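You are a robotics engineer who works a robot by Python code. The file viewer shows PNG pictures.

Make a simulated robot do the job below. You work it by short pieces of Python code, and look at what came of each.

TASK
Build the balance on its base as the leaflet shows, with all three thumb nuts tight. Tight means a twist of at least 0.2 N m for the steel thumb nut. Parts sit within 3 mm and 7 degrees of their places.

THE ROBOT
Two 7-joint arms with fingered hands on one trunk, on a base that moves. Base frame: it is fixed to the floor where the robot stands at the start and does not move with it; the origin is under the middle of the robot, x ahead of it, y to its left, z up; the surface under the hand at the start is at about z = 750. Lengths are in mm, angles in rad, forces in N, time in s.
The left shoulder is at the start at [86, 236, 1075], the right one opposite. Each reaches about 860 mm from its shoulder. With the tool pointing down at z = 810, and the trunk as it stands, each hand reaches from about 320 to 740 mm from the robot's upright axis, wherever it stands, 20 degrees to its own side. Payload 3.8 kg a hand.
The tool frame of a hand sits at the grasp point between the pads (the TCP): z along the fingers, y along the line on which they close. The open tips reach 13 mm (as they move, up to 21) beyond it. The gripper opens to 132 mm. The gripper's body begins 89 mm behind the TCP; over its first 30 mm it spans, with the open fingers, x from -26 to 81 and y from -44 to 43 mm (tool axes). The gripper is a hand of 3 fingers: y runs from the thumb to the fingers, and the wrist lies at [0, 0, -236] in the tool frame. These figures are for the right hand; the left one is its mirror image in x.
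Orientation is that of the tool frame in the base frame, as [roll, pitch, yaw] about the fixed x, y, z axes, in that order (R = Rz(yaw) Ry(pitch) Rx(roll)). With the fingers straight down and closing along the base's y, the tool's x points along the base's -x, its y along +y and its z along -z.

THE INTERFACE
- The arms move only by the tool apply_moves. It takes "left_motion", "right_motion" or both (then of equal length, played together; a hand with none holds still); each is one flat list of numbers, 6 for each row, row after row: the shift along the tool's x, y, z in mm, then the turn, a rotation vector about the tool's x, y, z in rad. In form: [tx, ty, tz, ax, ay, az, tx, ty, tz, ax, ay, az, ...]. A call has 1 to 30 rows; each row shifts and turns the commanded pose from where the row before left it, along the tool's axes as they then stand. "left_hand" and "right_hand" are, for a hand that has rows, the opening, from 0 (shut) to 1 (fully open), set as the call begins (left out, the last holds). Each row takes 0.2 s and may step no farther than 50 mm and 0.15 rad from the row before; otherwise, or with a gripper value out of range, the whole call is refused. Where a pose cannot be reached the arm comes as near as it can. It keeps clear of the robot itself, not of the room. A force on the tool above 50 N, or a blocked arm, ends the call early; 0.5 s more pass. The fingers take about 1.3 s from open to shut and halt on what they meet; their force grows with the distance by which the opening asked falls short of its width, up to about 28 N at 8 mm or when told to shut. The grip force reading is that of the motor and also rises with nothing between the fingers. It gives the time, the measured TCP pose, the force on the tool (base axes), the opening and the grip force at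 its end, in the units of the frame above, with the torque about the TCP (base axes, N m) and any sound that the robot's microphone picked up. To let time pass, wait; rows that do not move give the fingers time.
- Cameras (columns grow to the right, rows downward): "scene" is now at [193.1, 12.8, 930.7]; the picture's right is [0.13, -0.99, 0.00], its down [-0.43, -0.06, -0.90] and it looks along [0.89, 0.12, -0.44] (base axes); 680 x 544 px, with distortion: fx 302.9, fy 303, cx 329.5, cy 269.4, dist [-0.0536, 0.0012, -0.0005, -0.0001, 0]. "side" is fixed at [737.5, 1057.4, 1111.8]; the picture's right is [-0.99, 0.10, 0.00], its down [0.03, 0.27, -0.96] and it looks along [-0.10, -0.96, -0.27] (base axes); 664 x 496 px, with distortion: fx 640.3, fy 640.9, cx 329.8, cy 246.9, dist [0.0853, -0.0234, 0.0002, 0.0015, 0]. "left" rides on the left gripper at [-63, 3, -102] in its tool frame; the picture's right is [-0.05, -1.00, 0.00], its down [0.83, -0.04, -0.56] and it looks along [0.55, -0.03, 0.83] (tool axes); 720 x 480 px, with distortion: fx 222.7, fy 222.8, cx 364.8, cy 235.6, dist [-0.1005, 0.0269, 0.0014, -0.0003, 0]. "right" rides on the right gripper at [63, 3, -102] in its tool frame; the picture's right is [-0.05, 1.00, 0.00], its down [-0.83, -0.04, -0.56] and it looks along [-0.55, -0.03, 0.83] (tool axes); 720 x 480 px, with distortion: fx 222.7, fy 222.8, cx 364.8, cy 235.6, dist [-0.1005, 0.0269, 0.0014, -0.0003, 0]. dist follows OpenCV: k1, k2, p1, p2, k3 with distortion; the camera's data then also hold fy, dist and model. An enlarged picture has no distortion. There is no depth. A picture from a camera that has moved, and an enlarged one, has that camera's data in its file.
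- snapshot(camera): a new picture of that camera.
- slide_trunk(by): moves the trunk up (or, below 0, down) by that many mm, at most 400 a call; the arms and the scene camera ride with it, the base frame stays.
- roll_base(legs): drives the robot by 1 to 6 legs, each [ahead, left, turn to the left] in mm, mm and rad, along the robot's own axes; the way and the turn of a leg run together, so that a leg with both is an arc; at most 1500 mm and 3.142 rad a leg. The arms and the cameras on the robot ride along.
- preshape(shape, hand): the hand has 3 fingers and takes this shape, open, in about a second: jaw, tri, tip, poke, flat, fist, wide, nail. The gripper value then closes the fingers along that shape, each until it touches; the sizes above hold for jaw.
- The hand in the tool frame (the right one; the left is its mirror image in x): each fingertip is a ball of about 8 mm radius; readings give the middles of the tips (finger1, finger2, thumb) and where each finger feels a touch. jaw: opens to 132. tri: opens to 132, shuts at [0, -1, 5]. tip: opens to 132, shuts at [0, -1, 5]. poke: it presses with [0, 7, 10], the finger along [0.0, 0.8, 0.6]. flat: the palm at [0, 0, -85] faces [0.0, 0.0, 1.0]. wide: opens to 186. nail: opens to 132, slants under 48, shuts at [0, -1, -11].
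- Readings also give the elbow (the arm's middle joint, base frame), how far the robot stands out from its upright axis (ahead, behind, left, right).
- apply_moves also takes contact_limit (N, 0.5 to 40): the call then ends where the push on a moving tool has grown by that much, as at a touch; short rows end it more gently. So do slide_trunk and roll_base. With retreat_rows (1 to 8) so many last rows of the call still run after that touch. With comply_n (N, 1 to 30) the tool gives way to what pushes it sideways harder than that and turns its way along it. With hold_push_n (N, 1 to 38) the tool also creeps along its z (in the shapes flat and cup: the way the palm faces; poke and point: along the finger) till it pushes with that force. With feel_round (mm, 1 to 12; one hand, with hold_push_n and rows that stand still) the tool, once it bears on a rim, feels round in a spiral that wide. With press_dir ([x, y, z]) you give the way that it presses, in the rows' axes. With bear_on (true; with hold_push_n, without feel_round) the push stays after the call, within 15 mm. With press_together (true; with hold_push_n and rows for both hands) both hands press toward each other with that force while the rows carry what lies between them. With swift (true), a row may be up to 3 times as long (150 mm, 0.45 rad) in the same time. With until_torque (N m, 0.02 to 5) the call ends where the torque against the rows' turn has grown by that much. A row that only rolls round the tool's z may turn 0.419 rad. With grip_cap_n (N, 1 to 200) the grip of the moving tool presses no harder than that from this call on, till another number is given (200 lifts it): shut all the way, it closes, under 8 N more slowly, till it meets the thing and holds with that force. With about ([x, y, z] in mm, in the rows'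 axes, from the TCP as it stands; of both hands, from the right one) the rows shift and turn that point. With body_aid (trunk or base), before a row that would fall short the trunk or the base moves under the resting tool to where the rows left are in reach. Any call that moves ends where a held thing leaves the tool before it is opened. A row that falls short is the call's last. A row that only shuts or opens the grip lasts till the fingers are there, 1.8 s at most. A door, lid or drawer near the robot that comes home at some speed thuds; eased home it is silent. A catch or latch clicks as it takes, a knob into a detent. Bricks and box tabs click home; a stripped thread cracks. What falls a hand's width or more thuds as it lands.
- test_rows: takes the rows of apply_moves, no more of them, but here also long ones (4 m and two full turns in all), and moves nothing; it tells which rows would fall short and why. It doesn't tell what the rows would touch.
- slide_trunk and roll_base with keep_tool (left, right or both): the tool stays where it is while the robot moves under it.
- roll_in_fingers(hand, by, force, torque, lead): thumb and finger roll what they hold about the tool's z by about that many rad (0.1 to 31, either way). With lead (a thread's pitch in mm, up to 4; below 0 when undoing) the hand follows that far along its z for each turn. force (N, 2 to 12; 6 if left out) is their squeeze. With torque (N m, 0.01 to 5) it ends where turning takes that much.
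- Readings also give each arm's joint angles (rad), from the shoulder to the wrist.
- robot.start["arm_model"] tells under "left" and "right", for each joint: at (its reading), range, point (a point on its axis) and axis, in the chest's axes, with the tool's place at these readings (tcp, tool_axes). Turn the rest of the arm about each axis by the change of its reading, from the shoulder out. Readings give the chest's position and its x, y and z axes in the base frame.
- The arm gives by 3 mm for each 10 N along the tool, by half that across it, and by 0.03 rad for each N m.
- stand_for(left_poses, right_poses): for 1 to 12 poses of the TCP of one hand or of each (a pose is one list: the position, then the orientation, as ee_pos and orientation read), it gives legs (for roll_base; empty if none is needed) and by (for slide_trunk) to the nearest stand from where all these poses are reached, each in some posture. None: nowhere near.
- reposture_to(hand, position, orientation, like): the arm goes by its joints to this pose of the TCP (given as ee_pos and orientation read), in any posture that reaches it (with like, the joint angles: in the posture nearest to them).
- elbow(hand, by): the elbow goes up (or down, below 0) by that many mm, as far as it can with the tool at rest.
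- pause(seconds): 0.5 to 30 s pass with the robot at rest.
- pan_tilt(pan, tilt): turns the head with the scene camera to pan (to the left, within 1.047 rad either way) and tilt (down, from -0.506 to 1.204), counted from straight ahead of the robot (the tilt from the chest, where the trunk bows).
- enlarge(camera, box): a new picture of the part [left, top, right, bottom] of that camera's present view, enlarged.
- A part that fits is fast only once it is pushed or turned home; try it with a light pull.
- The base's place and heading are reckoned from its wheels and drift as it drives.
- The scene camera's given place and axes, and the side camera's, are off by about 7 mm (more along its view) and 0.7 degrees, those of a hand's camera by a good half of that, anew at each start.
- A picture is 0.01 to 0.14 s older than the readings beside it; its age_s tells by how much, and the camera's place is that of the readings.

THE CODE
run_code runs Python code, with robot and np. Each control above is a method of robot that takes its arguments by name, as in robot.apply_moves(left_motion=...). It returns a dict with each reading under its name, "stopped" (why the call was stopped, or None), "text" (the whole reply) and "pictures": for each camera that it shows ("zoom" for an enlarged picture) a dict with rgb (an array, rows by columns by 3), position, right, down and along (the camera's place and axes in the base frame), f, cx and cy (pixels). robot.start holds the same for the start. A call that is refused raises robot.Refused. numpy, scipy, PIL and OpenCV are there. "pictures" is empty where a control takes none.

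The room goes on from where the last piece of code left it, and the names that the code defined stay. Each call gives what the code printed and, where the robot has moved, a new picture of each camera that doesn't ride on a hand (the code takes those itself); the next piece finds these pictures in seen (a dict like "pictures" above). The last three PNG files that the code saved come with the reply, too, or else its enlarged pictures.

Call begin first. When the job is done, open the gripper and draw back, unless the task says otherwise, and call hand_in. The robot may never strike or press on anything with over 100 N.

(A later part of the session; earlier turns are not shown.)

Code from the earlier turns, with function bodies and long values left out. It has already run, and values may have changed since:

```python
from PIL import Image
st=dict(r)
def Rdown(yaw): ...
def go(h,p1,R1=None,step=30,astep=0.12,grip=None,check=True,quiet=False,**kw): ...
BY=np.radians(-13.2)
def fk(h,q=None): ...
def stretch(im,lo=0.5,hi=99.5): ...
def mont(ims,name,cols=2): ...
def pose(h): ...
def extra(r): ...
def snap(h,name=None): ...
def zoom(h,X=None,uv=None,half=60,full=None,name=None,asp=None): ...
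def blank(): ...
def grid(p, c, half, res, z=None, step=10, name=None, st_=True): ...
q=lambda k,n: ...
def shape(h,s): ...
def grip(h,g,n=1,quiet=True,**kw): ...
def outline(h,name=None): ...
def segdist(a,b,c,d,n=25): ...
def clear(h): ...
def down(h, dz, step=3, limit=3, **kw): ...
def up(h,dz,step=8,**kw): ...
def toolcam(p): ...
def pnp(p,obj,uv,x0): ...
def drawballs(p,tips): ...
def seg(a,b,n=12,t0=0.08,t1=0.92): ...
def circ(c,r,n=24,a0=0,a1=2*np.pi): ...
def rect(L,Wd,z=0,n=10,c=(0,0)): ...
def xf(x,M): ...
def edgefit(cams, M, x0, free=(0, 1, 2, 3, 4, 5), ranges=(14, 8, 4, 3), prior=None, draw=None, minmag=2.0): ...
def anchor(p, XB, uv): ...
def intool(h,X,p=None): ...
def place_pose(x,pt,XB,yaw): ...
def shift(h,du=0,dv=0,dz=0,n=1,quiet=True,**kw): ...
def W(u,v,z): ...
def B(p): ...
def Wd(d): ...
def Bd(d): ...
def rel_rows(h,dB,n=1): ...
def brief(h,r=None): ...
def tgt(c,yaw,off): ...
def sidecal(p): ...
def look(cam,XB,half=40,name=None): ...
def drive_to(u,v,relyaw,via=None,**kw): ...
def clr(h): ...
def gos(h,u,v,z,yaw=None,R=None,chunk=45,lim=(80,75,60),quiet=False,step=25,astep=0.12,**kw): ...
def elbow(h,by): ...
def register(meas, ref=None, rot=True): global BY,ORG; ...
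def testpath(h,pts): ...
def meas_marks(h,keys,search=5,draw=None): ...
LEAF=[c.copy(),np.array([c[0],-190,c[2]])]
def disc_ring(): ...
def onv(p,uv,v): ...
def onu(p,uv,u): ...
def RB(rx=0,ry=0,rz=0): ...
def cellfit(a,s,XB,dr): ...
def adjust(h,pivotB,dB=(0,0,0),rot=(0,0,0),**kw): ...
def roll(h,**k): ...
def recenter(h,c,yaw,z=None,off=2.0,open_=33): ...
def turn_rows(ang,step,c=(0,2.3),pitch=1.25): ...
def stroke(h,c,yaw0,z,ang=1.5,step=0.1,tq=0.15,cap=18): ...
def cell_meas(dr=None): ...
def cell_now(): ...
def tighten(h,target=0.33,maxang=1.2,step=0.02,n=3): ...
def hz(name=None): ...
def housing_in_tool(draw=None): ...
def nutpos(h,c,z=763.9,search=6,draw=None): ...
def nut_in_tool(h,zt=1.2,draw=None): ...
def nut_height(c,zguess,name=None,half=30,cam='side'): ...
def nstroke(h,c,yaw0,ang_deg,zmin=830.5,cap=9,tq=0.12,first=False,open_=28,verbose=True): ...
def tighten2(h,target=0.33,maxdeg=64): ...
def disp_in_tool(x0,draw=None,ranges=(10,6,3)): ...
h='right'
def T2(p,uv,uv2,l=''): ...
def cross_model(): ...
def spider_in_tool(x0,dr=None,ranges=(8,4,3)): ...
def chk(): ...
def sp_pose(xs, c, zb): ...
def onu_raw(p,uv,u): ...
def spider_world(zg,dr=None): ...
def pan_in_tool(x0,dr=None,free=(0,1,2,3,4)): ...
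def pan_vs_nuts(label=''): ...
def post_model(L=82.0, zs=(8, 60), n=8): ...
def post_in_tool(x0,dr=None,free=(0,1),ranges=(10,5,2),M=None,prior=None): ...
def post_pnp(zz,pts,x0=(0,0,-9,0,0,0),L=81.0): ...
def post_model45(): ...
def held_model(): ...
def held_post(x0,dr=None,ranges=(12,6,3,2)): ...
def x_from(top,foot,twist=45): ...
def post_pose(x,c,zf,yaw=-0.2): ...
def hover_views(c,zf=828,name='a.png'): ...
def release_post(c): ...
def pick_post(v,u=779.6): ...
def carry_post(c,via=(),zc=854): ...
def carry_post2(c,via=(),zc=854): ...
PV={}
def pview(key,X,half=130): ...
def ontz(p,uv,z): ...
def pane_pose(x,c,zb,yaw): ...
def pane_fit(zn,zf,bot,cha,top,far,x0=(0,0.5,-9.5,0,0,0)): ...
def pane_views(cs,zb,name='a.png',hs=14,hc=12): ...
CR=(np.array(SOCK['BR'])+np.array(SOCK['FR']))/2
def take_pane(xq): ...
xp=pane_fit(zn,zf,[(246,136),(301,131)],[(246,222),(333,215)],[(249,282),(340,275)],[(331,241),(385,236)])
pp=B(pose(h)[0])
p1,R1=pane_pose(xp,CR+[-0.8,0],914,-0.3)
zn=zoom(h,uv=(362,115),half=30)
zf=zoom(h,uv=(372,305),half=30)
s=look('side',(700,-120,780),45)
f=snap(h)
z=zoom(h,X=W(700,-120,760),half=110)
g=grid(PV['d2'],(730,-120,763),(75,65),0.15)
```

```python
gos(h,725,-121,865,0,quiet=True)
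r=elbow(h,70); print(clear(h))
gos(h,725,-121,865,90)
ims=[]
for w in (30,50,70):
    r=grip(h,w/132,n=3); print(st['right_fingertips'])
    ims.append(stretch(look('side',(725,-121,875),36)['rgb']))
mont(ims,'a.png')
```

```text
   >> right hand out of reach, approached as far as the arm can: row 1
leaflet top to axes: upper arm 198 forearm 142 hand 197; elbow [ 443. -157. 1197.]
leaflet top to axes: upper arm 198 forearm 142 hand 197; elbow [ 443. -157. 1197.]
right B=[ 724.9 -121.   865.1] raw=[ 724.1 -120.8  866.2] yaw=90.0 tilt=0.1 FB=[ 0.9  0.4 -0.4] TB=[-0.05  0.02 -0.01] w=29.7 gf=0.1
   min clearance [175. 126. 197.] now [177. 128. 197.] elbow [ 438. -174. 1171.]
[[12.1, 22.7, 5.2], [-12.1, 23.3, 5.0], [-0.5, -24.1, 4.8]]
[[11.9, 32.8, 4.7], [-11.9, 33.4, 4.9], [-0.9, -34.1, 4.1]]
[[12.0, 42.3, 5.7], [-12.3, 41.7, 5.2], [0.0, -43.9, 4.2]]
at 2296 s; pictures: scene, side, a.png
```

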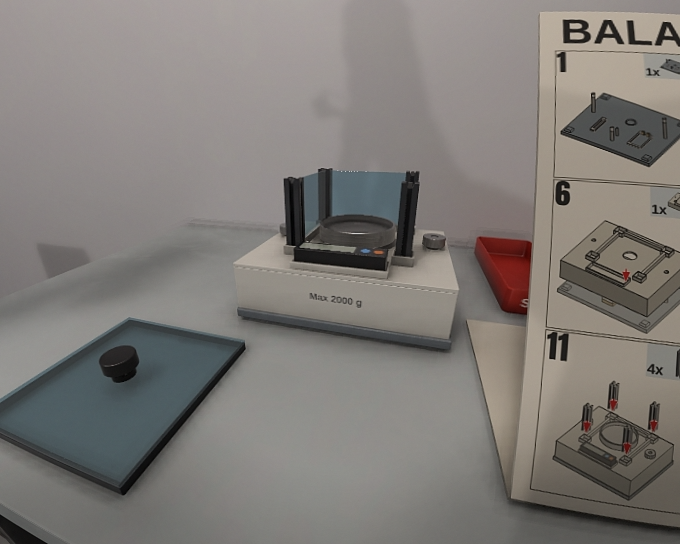

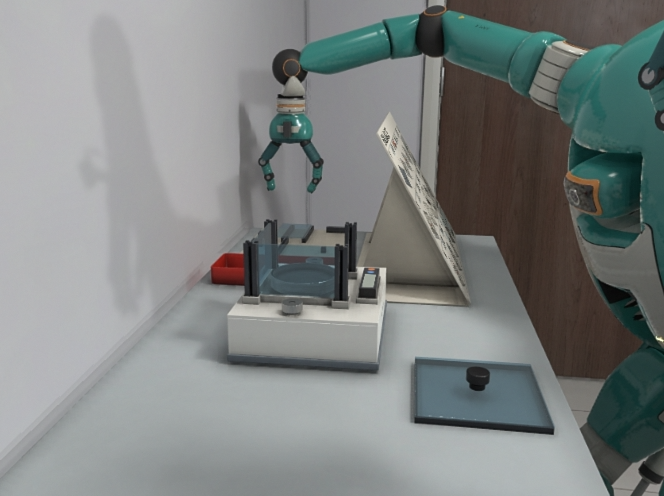

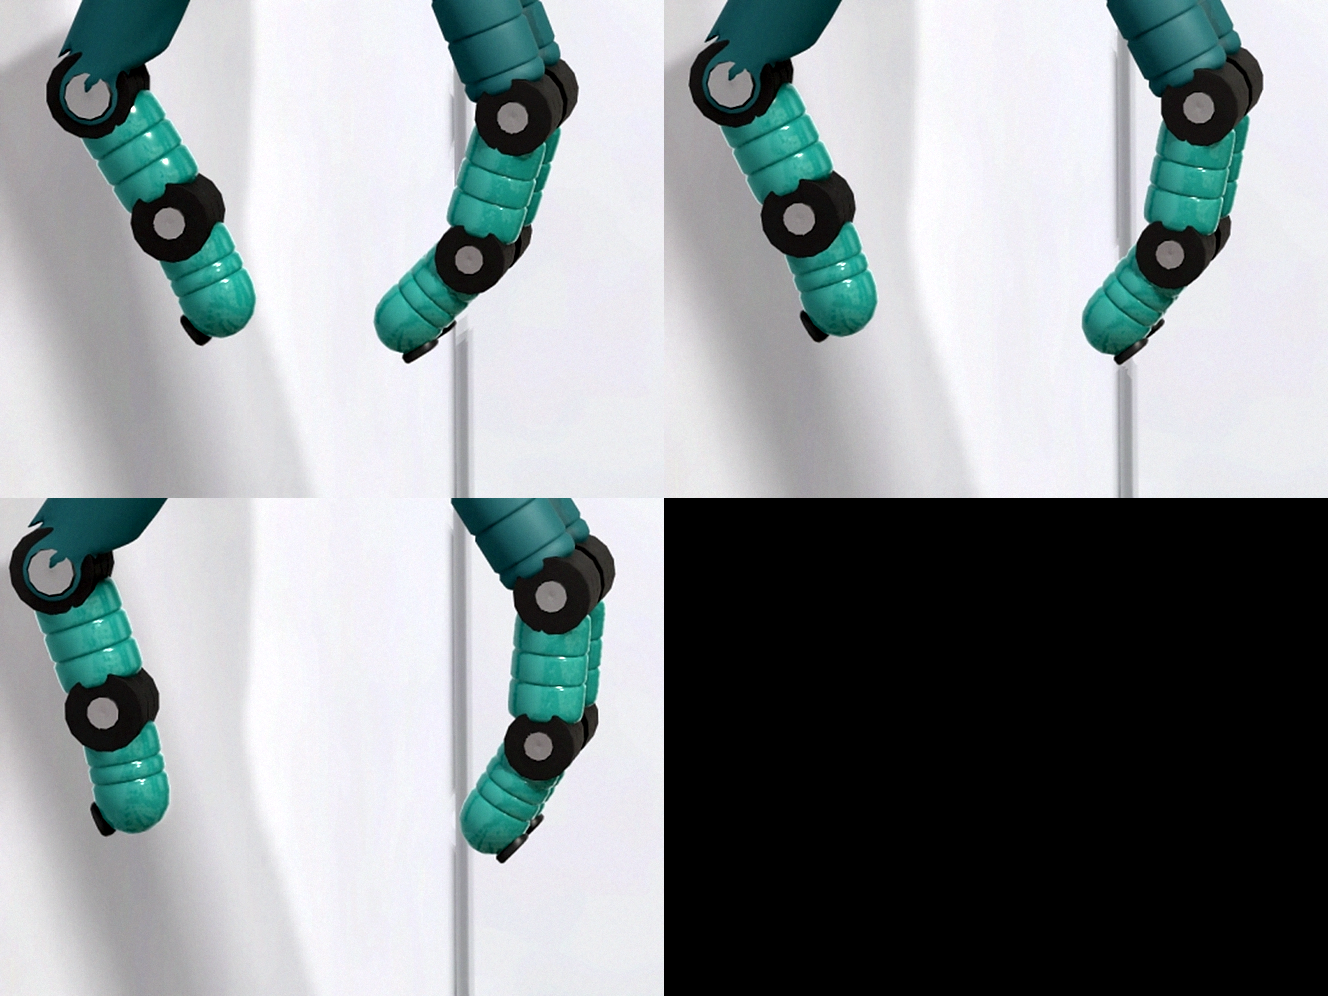

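```python
def tipsB():
    p,R=pose(h); return np.array([B(p+R@np.array(t)) for t in st['right_fingertips']])
gos(h,728.5,-120.5,820,90,chunk=20,step=8)
gos(h,728.5,-120.5,786,90,chunk=12,step=5,lim=(80,68,60))
print(tipsB().round(1))
def fviews(X=(715,-120,772),name='a.png',hs=30):
    s=look('side',X,hs); z=zoom(h,uv=(365,215),half=130)
    mont([stretch(s['rgb']),stretch(z['rgb'])],name); return s,z
s,z=fviews()
```

```text
right B=[ 728.5 -120.5  820. ] raw=[ 728.1 -120.5  819.5] yaw=90.0 tilt=0.1 FB=[-0.   0.9 -0.1] TB=[-0.01  0.03 -0.02] w=69.2 gf=0.0
   min clearance [158. 103. 198.] now [158. 103. 200.] elbow [ 450. -168. 1156.]
right B=[ 728.4 -120.5  785.9] raw=[ 727.6 -120.3  785.2] yaw=90.0 tilt=0.1 FB=[-1.2 -0.2  0.9] TB=[ 0.01  0.02 -0.01] w=69.2 gf=0.0
   min clearance [146.  87. 199.] now [146.  87. 199.] elbow [ 458. -162. 1146.]
[[ 686.1 -132.5  780.2]
 [ 686.7 -108.2  780.7]
 [ 772.3 -120.5  781.7]]
at 2301 s; pictures: scene, side, a.png
```

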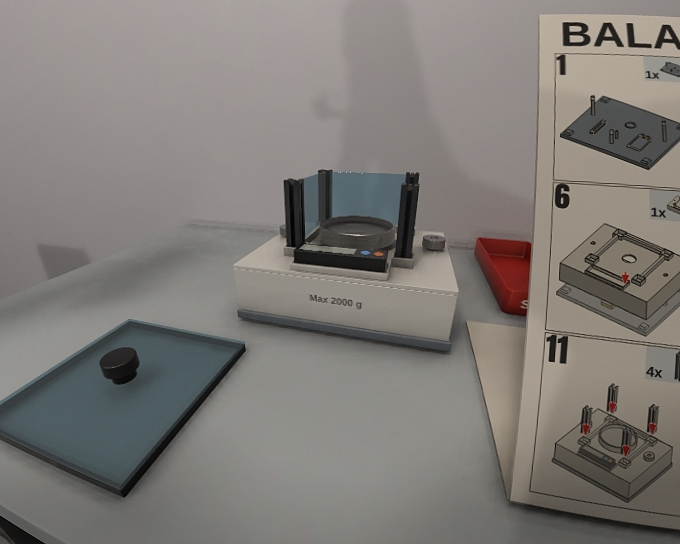

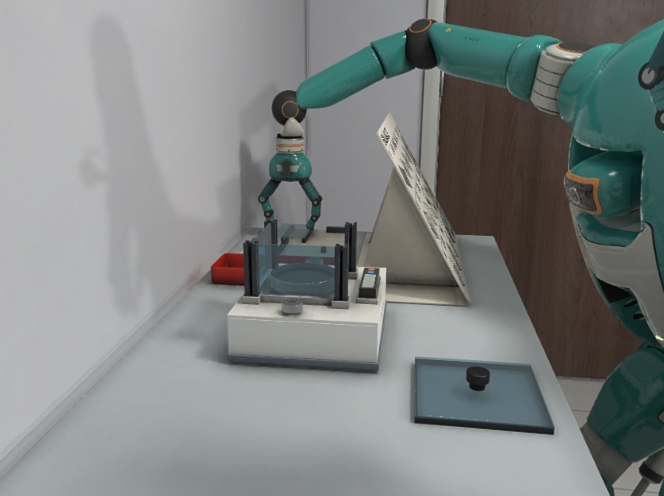

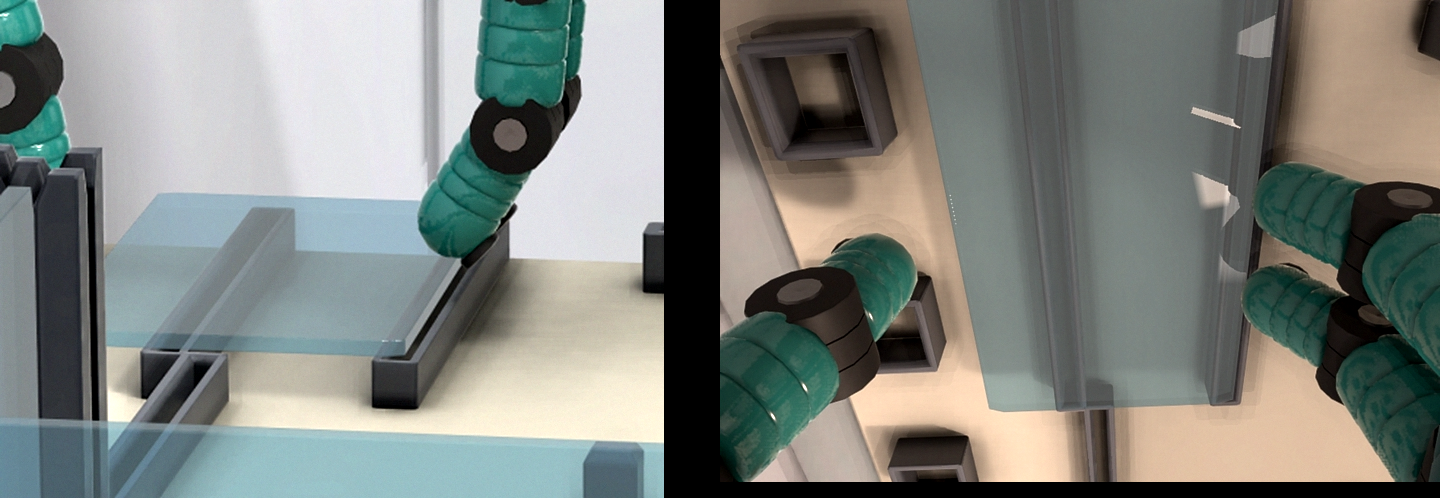

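```python
r=shift(h,1.6,0,0,1)
r=down(h,11,step=0.7,limit=2.5)
print(tipsB().round(1)); print(clear(h))
s,z=fviews()
```

```text
right B=[ 729.7 -119.6  778.8] raw=[ 729.7 -119.6  778.8] yaw=89.8 tilt=0.2 FB=[ 0.1 -1.2  1.9] TB=[-0.    0.06  0.02] w=69.9 gf=0.0 STOP
   >> right_touch: [[12.2, 41.6, 11.9], [-11.2, 40.4, 12.0], -] | stopped in row 11 (right hand): the force on the tool changed by as much as was asked; the commanded pose now lies on the row's line, as far along as the tool got
[[ 687.1 -131.   774.3]
 [ 686.6 -107.6  773.1]
 [ 773.6 -119.8  774.5]]
leaflet top to axes: upper arm 141 forearm 84 hand 202; elbow [ 462. -159. 1143.]
at 2304 s; pictures: scene, side, a.png
```

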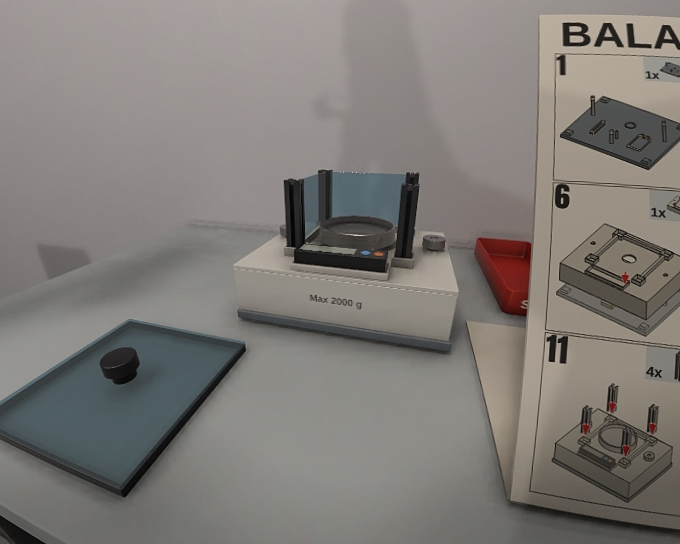

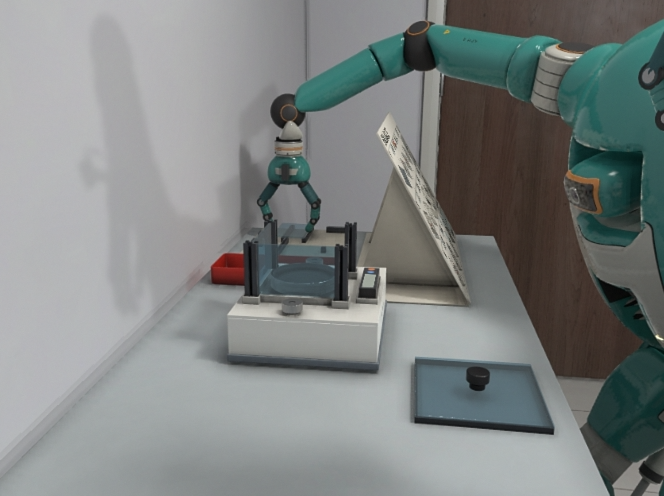

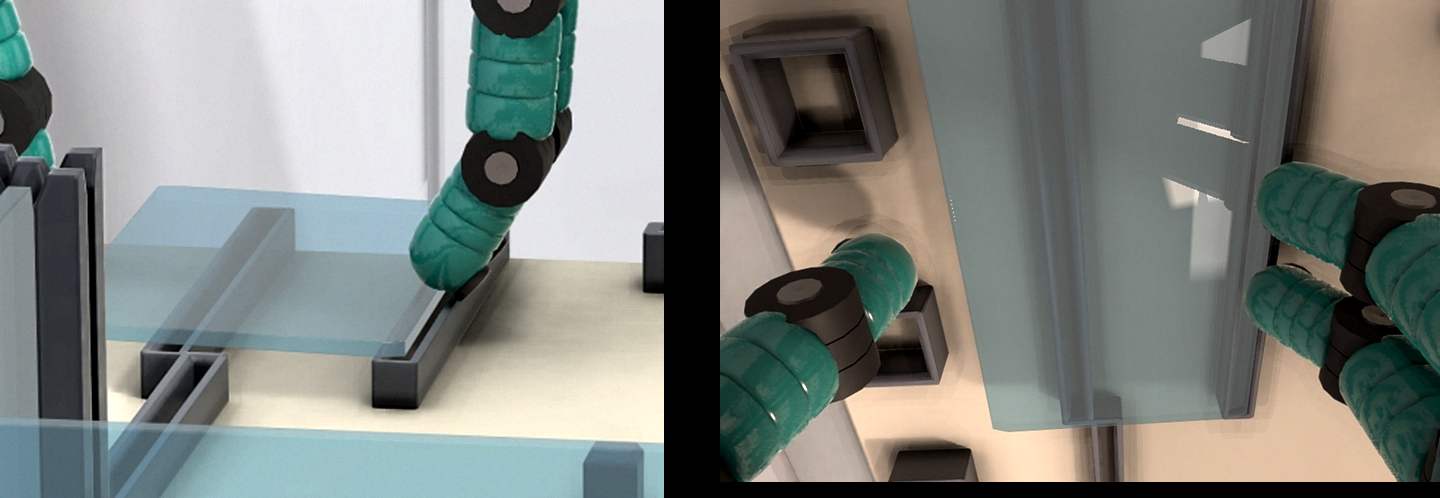

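```python
r=shift(h,3.5,0,0.2,7,contact_limit=4); brief(h,r); extra(r)
print(tipsB().round(1))
s,z=fviews()
```

```text
right B=[ 734. -120.  780.] raw=[ 734.8 -120.5  780.9] yaw=89.8 tilt=0.1 FB=[-0.7  0.4  1.6] TB=[-0.01  0.1   0.02] w=69.8 gf=0.0
   >> right_touch: [[11.7, 41.5, 11.6], [-12.2, 42.1, 11.8], -]
[[ 691.5 -131.4  775.5]
 [ 690.9 -108.   774.2]
 [ 777.9 -120.2  775.7]]
at 2306 s; pictures: scene, side, a.png
```

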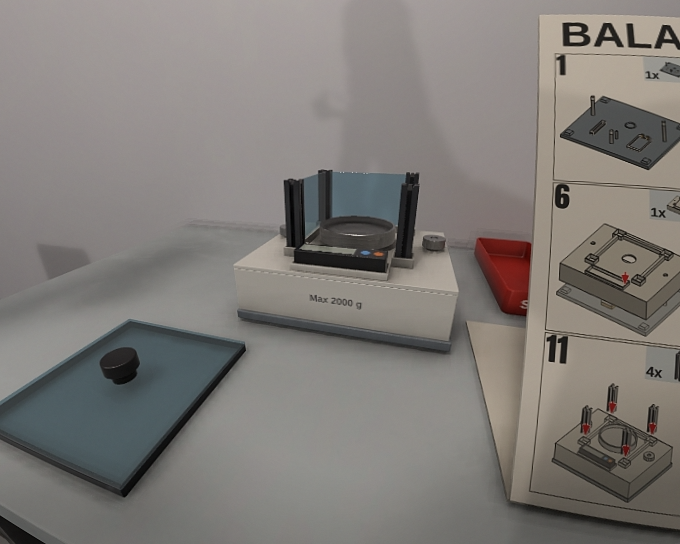

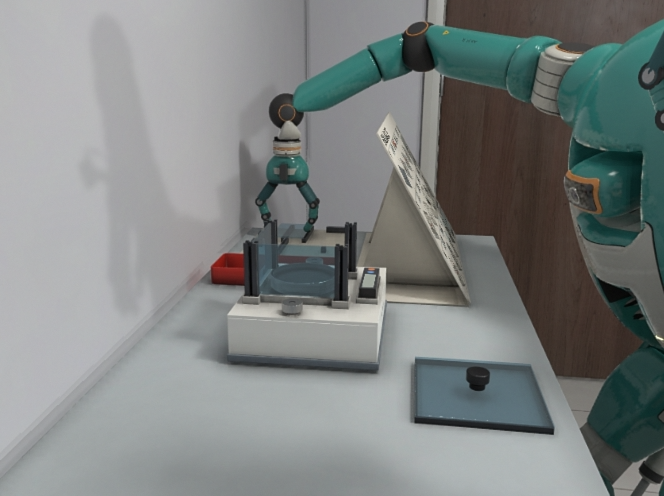

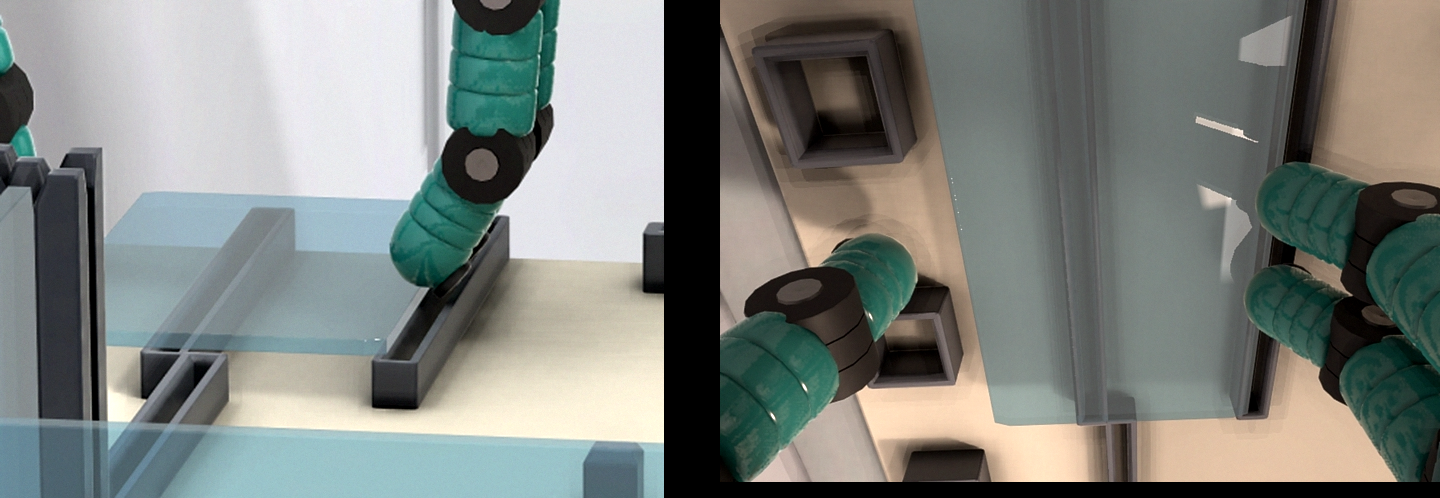

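```python
r=shift(h,2.4,0,0,6,contact_limit=4); brief(h,r); extra(r)
print(tipsB().round(1))
s,z=fviews()
```

```text
right B=[ 735.8 -120.3  780.3] raw=[ 734.6 -120.8  781. ] yaw=89.8 tilt=0.2 FB=[-0.2  0.3  1.6] TB=[-0.01  0.07  0.  ] w=69.8 gf=0.1
   >> right_touch: [[12.2, 41.9, 11.7], [-11.6, 41.4, 11.9], -]
[[ 693.2 -131.6  775.8]
 [ 692.7 -108.2  774.6]
 [ 779.7 -120.5  776. ]]
at 2307 s; pictures: scene, side, a.png
```

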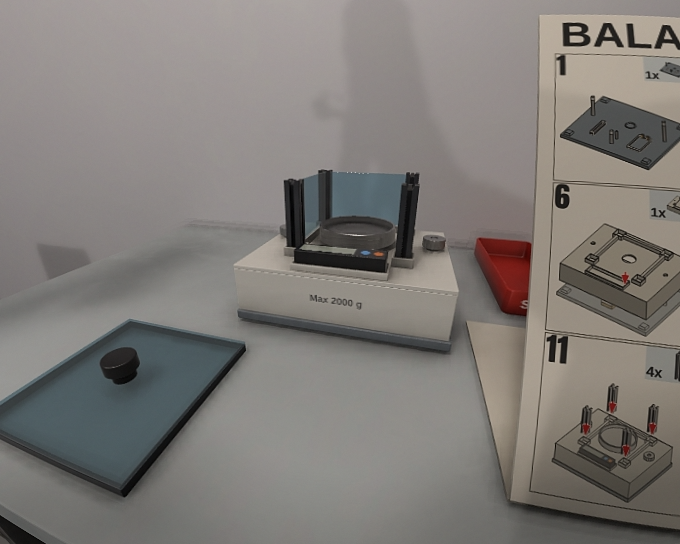

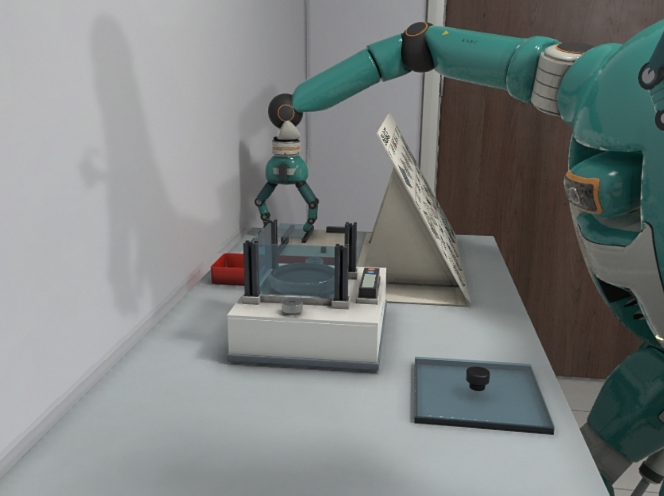

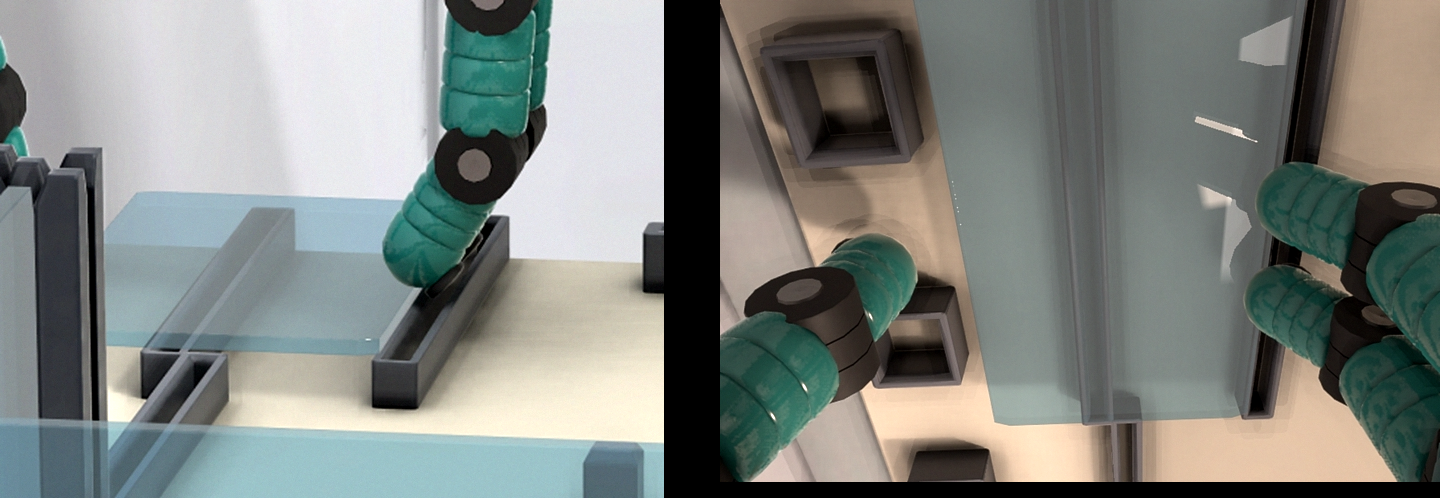

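```python
r=shift(h,1.2,0,0,4,contact_limit=4); brief(h,r); extra(r)
print(tipsB().round(1))
s,z=fviews()
```

```text
right B=[ 737.1 -120.3  780.2] raw=[ 737.5 -120.1  780. ] yaw=89.8 tilt=0.1 FB=[-0.4  0.5  0.1] TB=[ 0.02  0.   -0.01] w=69.8 gf=0.1
[[ 694.6 -131.6  775.7]
 [ 694.1 -108.2  774.5]
 [ 781.  -120.4  775.9]]
at 2309 s; pictures: scene, side, a.png
```

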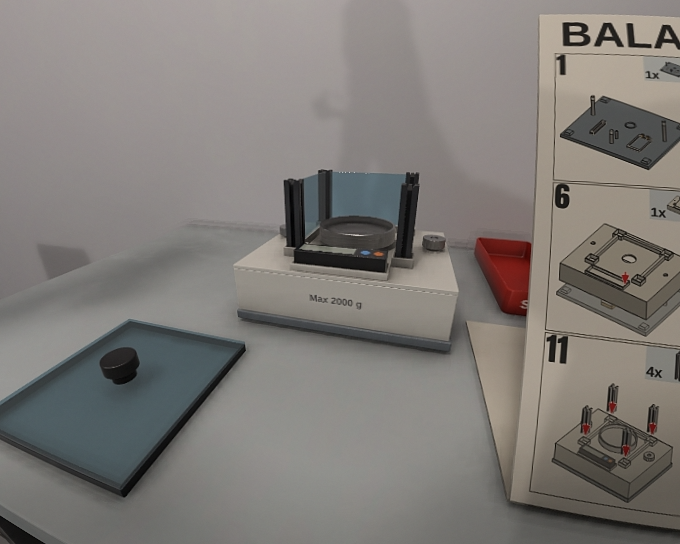

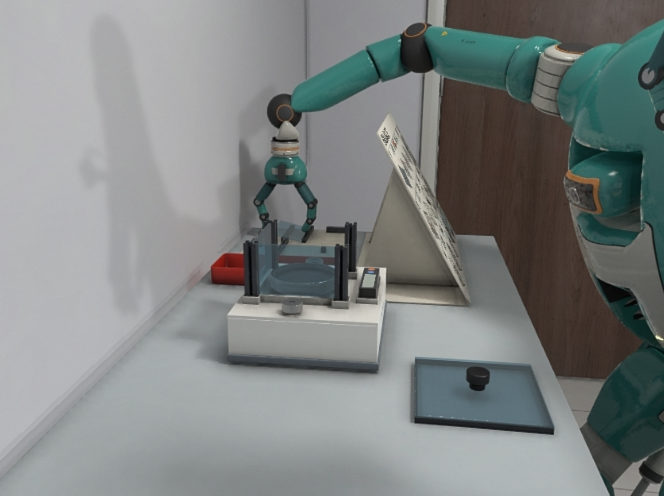

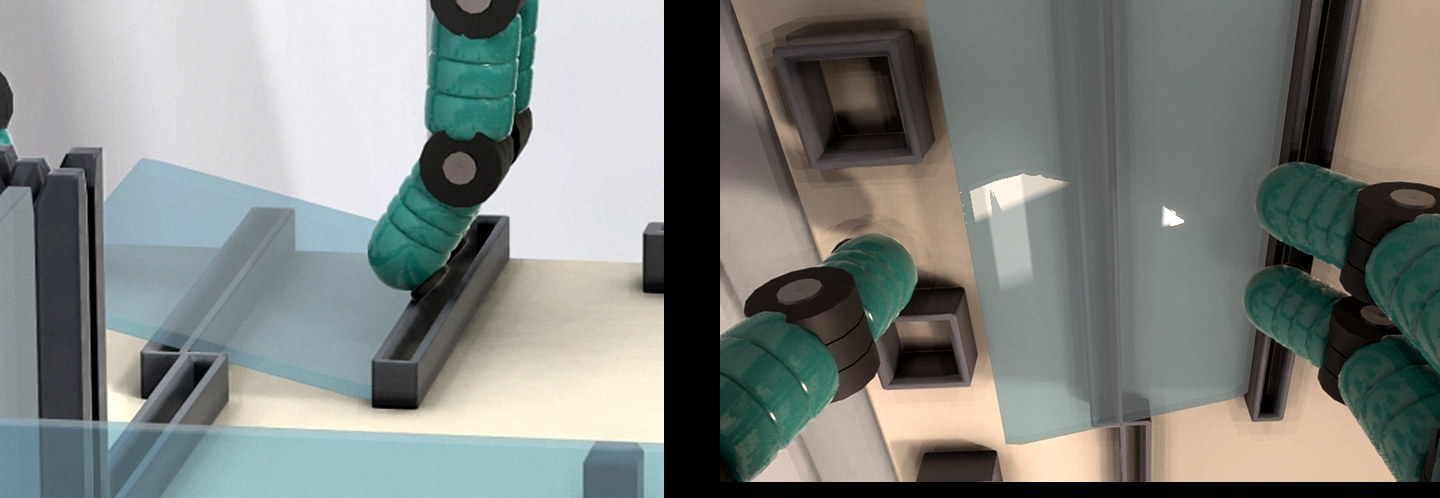

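```python
r=up(h,20,step=4)
r=grip(h,48/132,n=3); TH=np.array(st['right_fingertips'][2]); print(st['right_fingertips'])
def thumb_pose(u,z,tilt,v=-121.0,th=None):
    R=RB(0,tilt,0)@Rdown(BY+np.radians(90)); return W(u,v,z)-R@(TH if th is None else th),R
p1,R1=thumb_pose(775,790,10); r=gos(h,*B(p1),R=R1,step=8,astep=0.06,lim=(80,68,60))
p1,R1=thumb_pose(775,770,10); r=go(h,p1,R1,step=3,contact_limit=3); print(tipsB().round(1)); print(clear(h))
s,z=fviews((730,-120,775),hs=34)
```

```text
right B=[ 737.3 -120.2  800. ] raw=[ 737.8 -120.1  799.1] yaw=89.8 tilt=0.1 FB=[-0.1 -0.  -1. ] TB=[0.   0.   0.02] w=69.8 gf=0.0
[[11.8, 31.5, 5.4], [-11.8, 31.3, 4.2], [-0.2, -32.7, 4.0]]
right B=[ 743.5 -121.1  799.6] raw=[ 743.7 -120.5  799.6] yaw=90.0 tilt=9.7 FB=[-1.1 -1.2 -0.6] TB=[ 0.01 -0.02 -0.05] w=48.3 gf=0.0
   min clearance [ 82.  64. 249.] now [ 82.  64. 249.] elbow [ 491. -133. 1091.]
right B=[ 743.6 -121.2  779.5] raw=[ 744.1 -121.4  779. ] yaw=90.0 tilt=9.7 FB=[-0.7 -0.2 -0.1] TB=[-0.01 -0.   -0.02] w=48.3 gf=0.2
[[ 710.8 -133.4  780. ]
 [ 712.  -109.5  780.8]
 [ 775.1 -121.   769.9]]
leaflet top to axes: upper arm 67 forearm 46 hand 251; elbow [ 490. -134. 1073.]
at 2315 s; pictures: scene, side, a.png
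```

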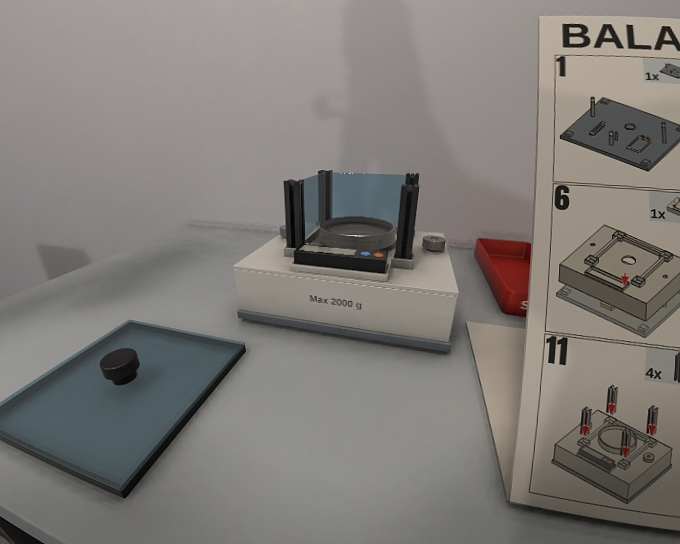

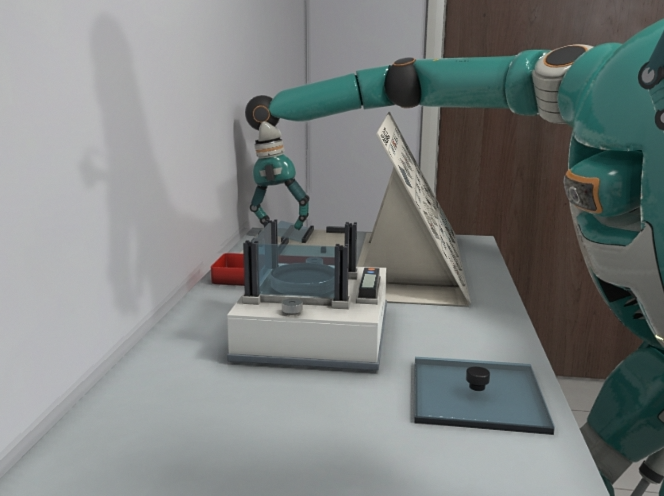

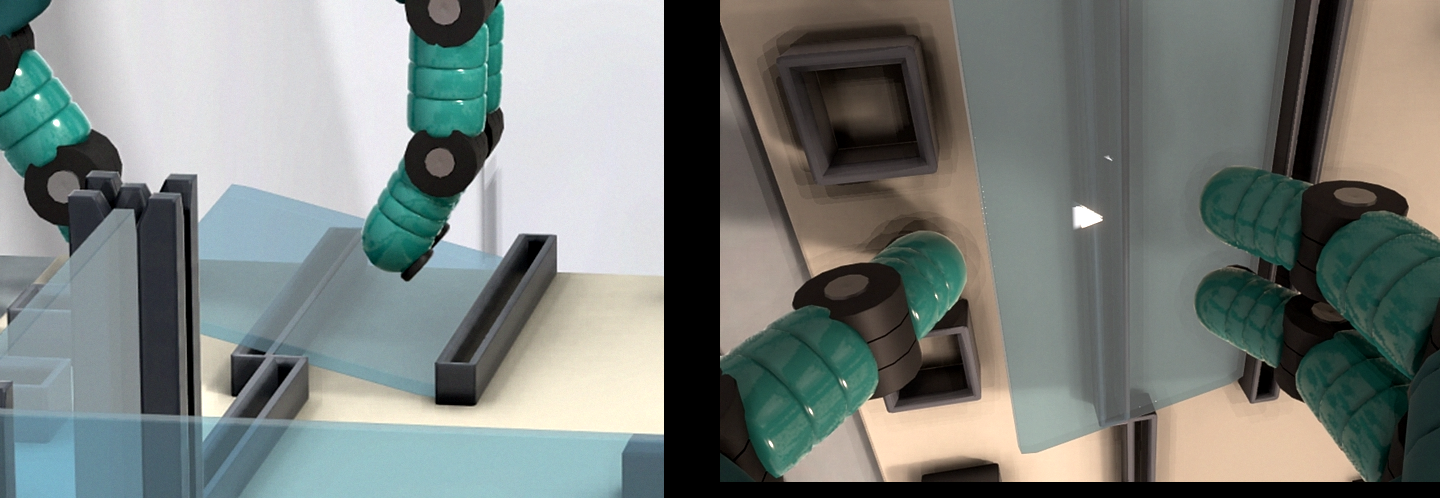

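```python
r=up(h,20,step=4); print(clear(h))
p1,R1=thumb_pose(775,790,3); r=go(h,p1,R1,step=6,astep=0.05); print(clear(h))
print(LEAF, [B(p).round(0) for p in fk(h)])
print(r['text'][-420:])
```

```text
right B=[ 743.5 -121.3  799.4] raw=[ 743.2 -121.5  798.8] yaw=90.1 tilt=9.7 FB=[-0.5  0.3 -0.1] TB=[ 0.01 -0.02  0.  ] w=48.3 gf=0.1
leaflet top to axes: upper arm 75 forearm 56 hand 249; elbow [ 488. -136. 1082.]
right B=[ 742.4 -121.3  795.7] raw=[ 741.3 -122.2  796.1] yaw=90.0 tilt=2.8 FB=[ 0.3 -0.1 -0.1] TB=[ 0.01 -0.02  0.02] w=48.3 gf=0.0
leaflet top to axes: upper arm 98 forearm 59 hand 224; elbow [ 464. -165. 1093.]
[array([ 528.362,  238.545, 1018.276]), array([ 528.362, -185.   , 1018.276])] [array([ 182.,  105., 1067.]), array([ 225.,   51., 1075.]), array([ 290.,  -19., 1083.]), array([ 464., -165., 1093.]), array([ 563., -170., 1077.]), array([ 753., -121., 1030.]), array([ 750., -121.,  975.]), array([ 741., -122.,  794.])]
46, 1.112, 1.791, -1.391, -2.897]
right_elbow: [410.4, -265.4, 1095.0]
right joints allow a turn about the tool's z of: [5.934, 0.0]
trunk travel left (down, up): [-376.0, 105.0]
robot x, y, heading: [135.5, 230.7, 0.033]
stands out: [611.0, 280.0, 614.0, 628.0]
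chest position: [176.3, 234.2, 1075.8]
chest axes: [[0.894, 0.0308, -0.447], [-0.0344, 0.9994, 0.0], [0.4468, 0.0153, 0.8945]]
head pan, tilt: [0.002, 0.401]
at 2317 s; pictures: scene, side
```

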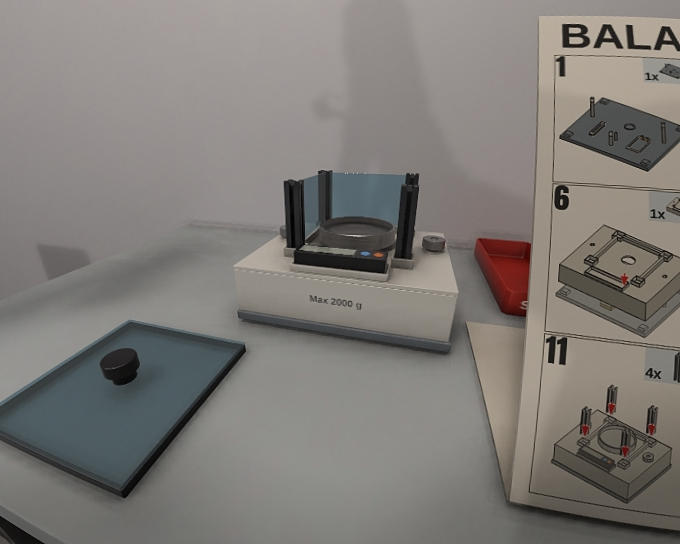

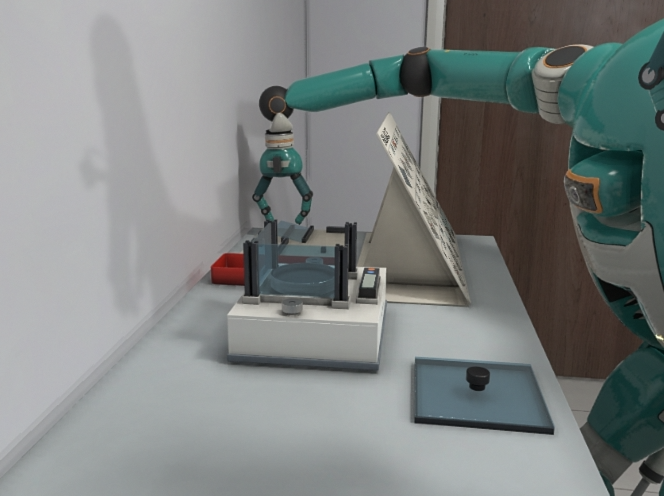

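```python
def thumb_pose(u,z,tilt,yaw=90,v=-121.0,th=None):
    R=RB(0,tilt,0)@Rdown(BY+np.radians(yaw)); return W(u,v,z)-R@(TH if th is None else th),R
r=up(h,10,step=4)
p1,R1=thumb_pose(772,800,3,70); r=go(h,p1,R1,step=6,astep=0.06); print(clear(h))
r=elbow(h,80); print(st['right_joint angles'])
p1,R1=thumb_pose(774,792,7,70); r=go(h,p1,R1,step=4,astep=0.03); print(clear(h)); print(st['right_joint angles']); print(tipsB().round(1))
```

```text
right B=[ 742.4 -121.4  805.8] raw=[ 742.7 -122.   806.3] yaw=90.0 tilt=3.0 FB=[ 0.3 -0.9 -0.6] TB=[-0.01  0.03 -0.01] w=48.3 gf=0.0
right B=[ 741.5 -110.1  805.6] raw=[ 741.6 -110.5  805.9] yaw=70.0 tilt=3.2 FB=[ 1.2 -0.4 -0.8] TB=[0.04 0.02 0.01] w=48.3 gf=0.0
leaflet top to axes: upper arm 101 forearm 65 hand 223; elbow [ 464. -165. 1097.]
leaflet top to axes: upper arm 163 forearm 123 hand 225; elbow [ 488. -114. 1176.]
[2.258, 1.356, -2.505, 1.119, 2.374, -1.087, -2.705]
right B=[ 743.9 -109.9  799.7] raw=[ 744.  -109.2  799. ] yaw=69.9 tilt=7.2 FB=[-0.1  0.4 -0.6] TB=[-0.02 -0.    0.04] w=48.3 gf=0.1
leaflet top to axes: upper arm 139 forearm 114 hand 242; elbow [ 501. -101. 1155.]
[2.187, 1.309, -2.442, 0.984, 2.421, -1.206, -2.763]
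[[ 709.  -110.2  798.7]
 [ 718.2  -88.2  798.6]
 [ 774.  -120.9  791.9]]
at 2323 s; pictures: scene, side
```

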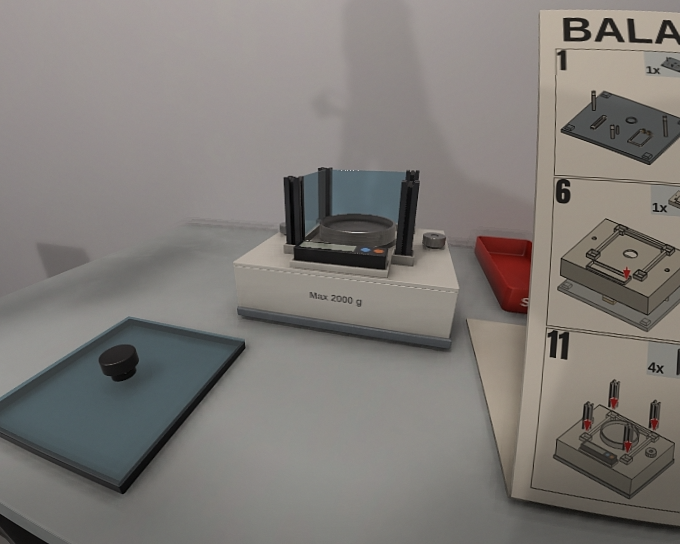

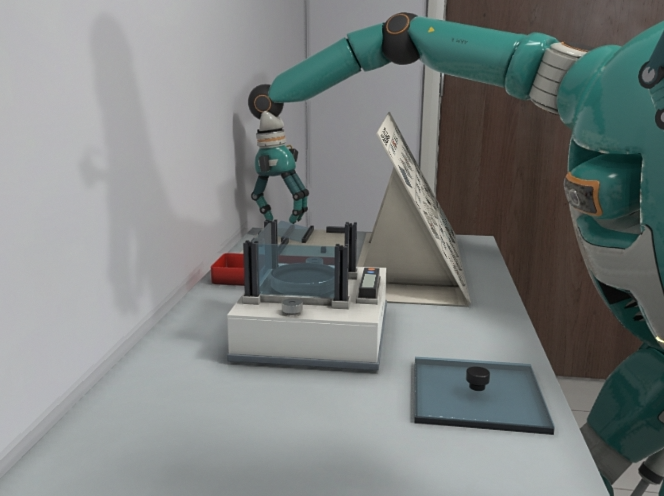

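```python
for zt in (785,777,770):
    p1,R1=thumb_pose(774.5,zt,10,70); r=go(h,p1,R1,step=3,astep=0.02,quiet=True); c=clr(h); print(np.round(c[:3]),st['right_joint angles'][-1]); assert c[1]>72
r=down(h,9,step=0.7,limit=2.5); print(tipsB().round(1)); print(clear(h))
s,z=fviews((730,-120,775),hs=34)
```

```text
[119. 101. 251.] -2.763
[107.  91. 254.] -2.751
[102.  85. 254.] -2.728
right B=[ 745.3 -110.2  775.7] raw=[ 745.3 -110.2  775.7] yaw=69.9 tilt=10.0 FB=[ 0.  -1.   0.2] TB=[ 0.   -0.01  0.06] w=48.1 gf=0.1 STOP
   >> right_touch: [-, -, [-4.8, -37.0, 13.6]] | stopped in row 8 (right hand): the force on the tool changed by as much as was asked; the commanded pose now lies on the row's line, as far along as the tool got
[[ 710.4 -110.6  776.6]
 [ 719.5  -88.5  776. ]
 [ 775.  -121.   766.4]]
leaflet top to axes: upper arm 99 forearm 82 hand 255; elbow [ 506. -105. 1115.]
at 2328 s; pictures: scene, side, a.png
```

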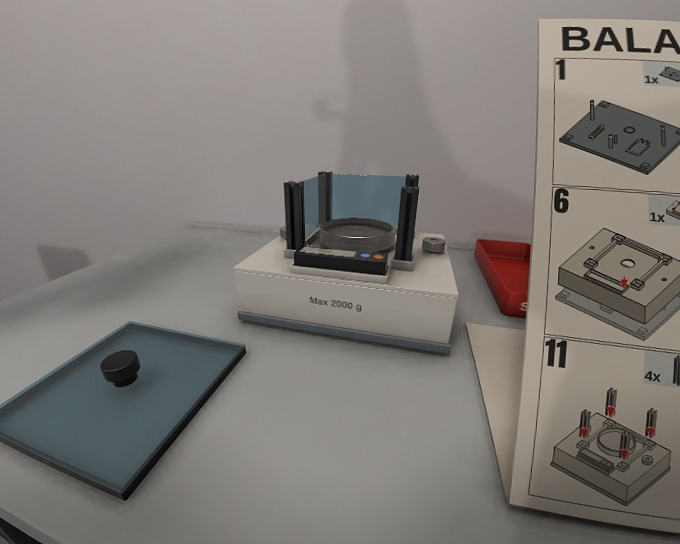

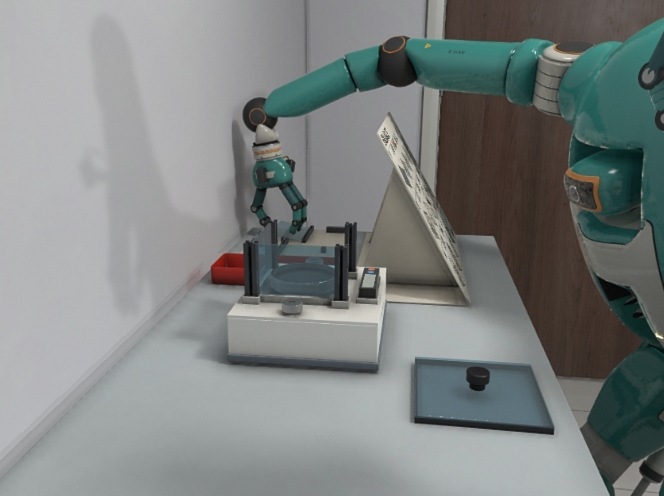

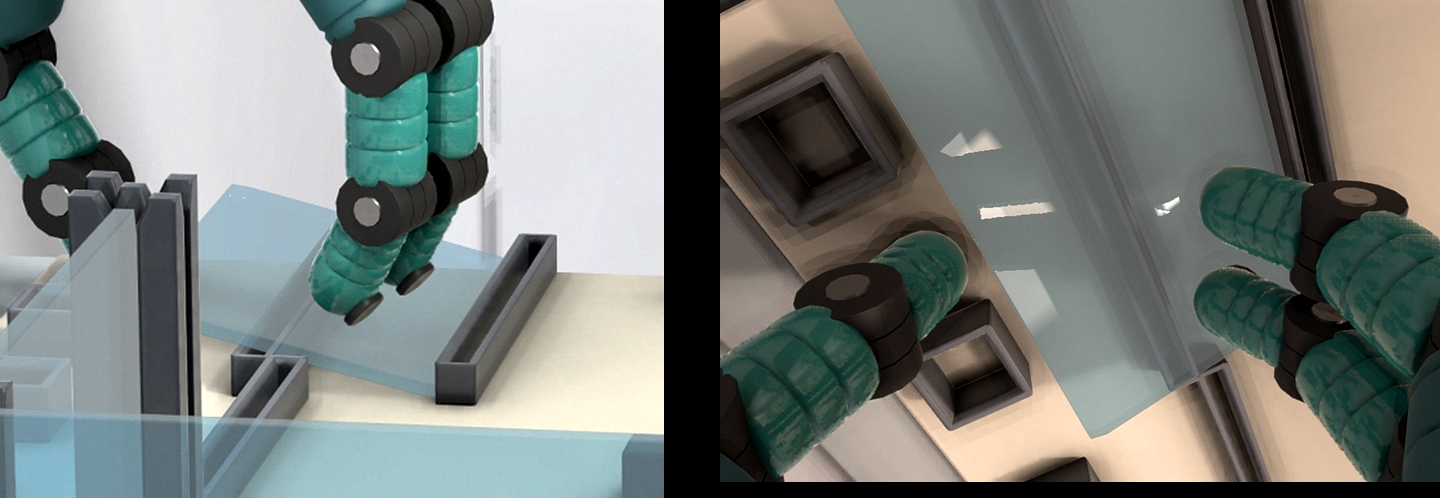

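```python
def arc(th,s,n=-8):
    t=np.radians(th); return 694.8+3*np.sin(t)+s*np.cos(t)-n*np.sin(t), 756+s*np.sin(t)+n*np.cos(t)
def thumb_to(u,z,tilt=10,yaw=70,step=1.0,lim=3):
    p1,R1=thumb_pose(u,z,tilt,yaw); r=go(h,p1,R1,step=step,astep=0.03,quiet=True,check=False,contact_limit=lim)
    print(tipsB()[2].round(1),r.get('right_touch'),Bd(st['right_force']).round(1),np.round(clr(h)[:3]),r['stopped']); return r
r=shift(h,0,0,0.7,1)
for (u,z) in [(771,767.1),arc(13.4,73.2,-6.3),arc(18,71,-7.6),arc(24,68.5)]:
    r=thumb_to(u,z)
    if r['stopped']: break
s,z=fviews((730,-120,778),hs=34)
```

```text
[ 770.6 -121.3  766.6] None [0.6 0.6 0.6] [102.  83. 252.] None
[ 768.  -121.4  766.6] None [-0.4  0.3 -0.5] [105.  85. 249.] None
[ 765.9 -121.4  770.4] [None, None, [2.9, -26.4, -1.3]] [ 1.2 -1.3  0.5] [110.  87. 245.] None
[ 761.7 -121.3  776.4] [None, None, [2.7, -28.5, -4.7]] [-0.3 -0.2  0. ] [117.  91. 240.] None
at 2334 s; pictures: scene, side, a.png
```

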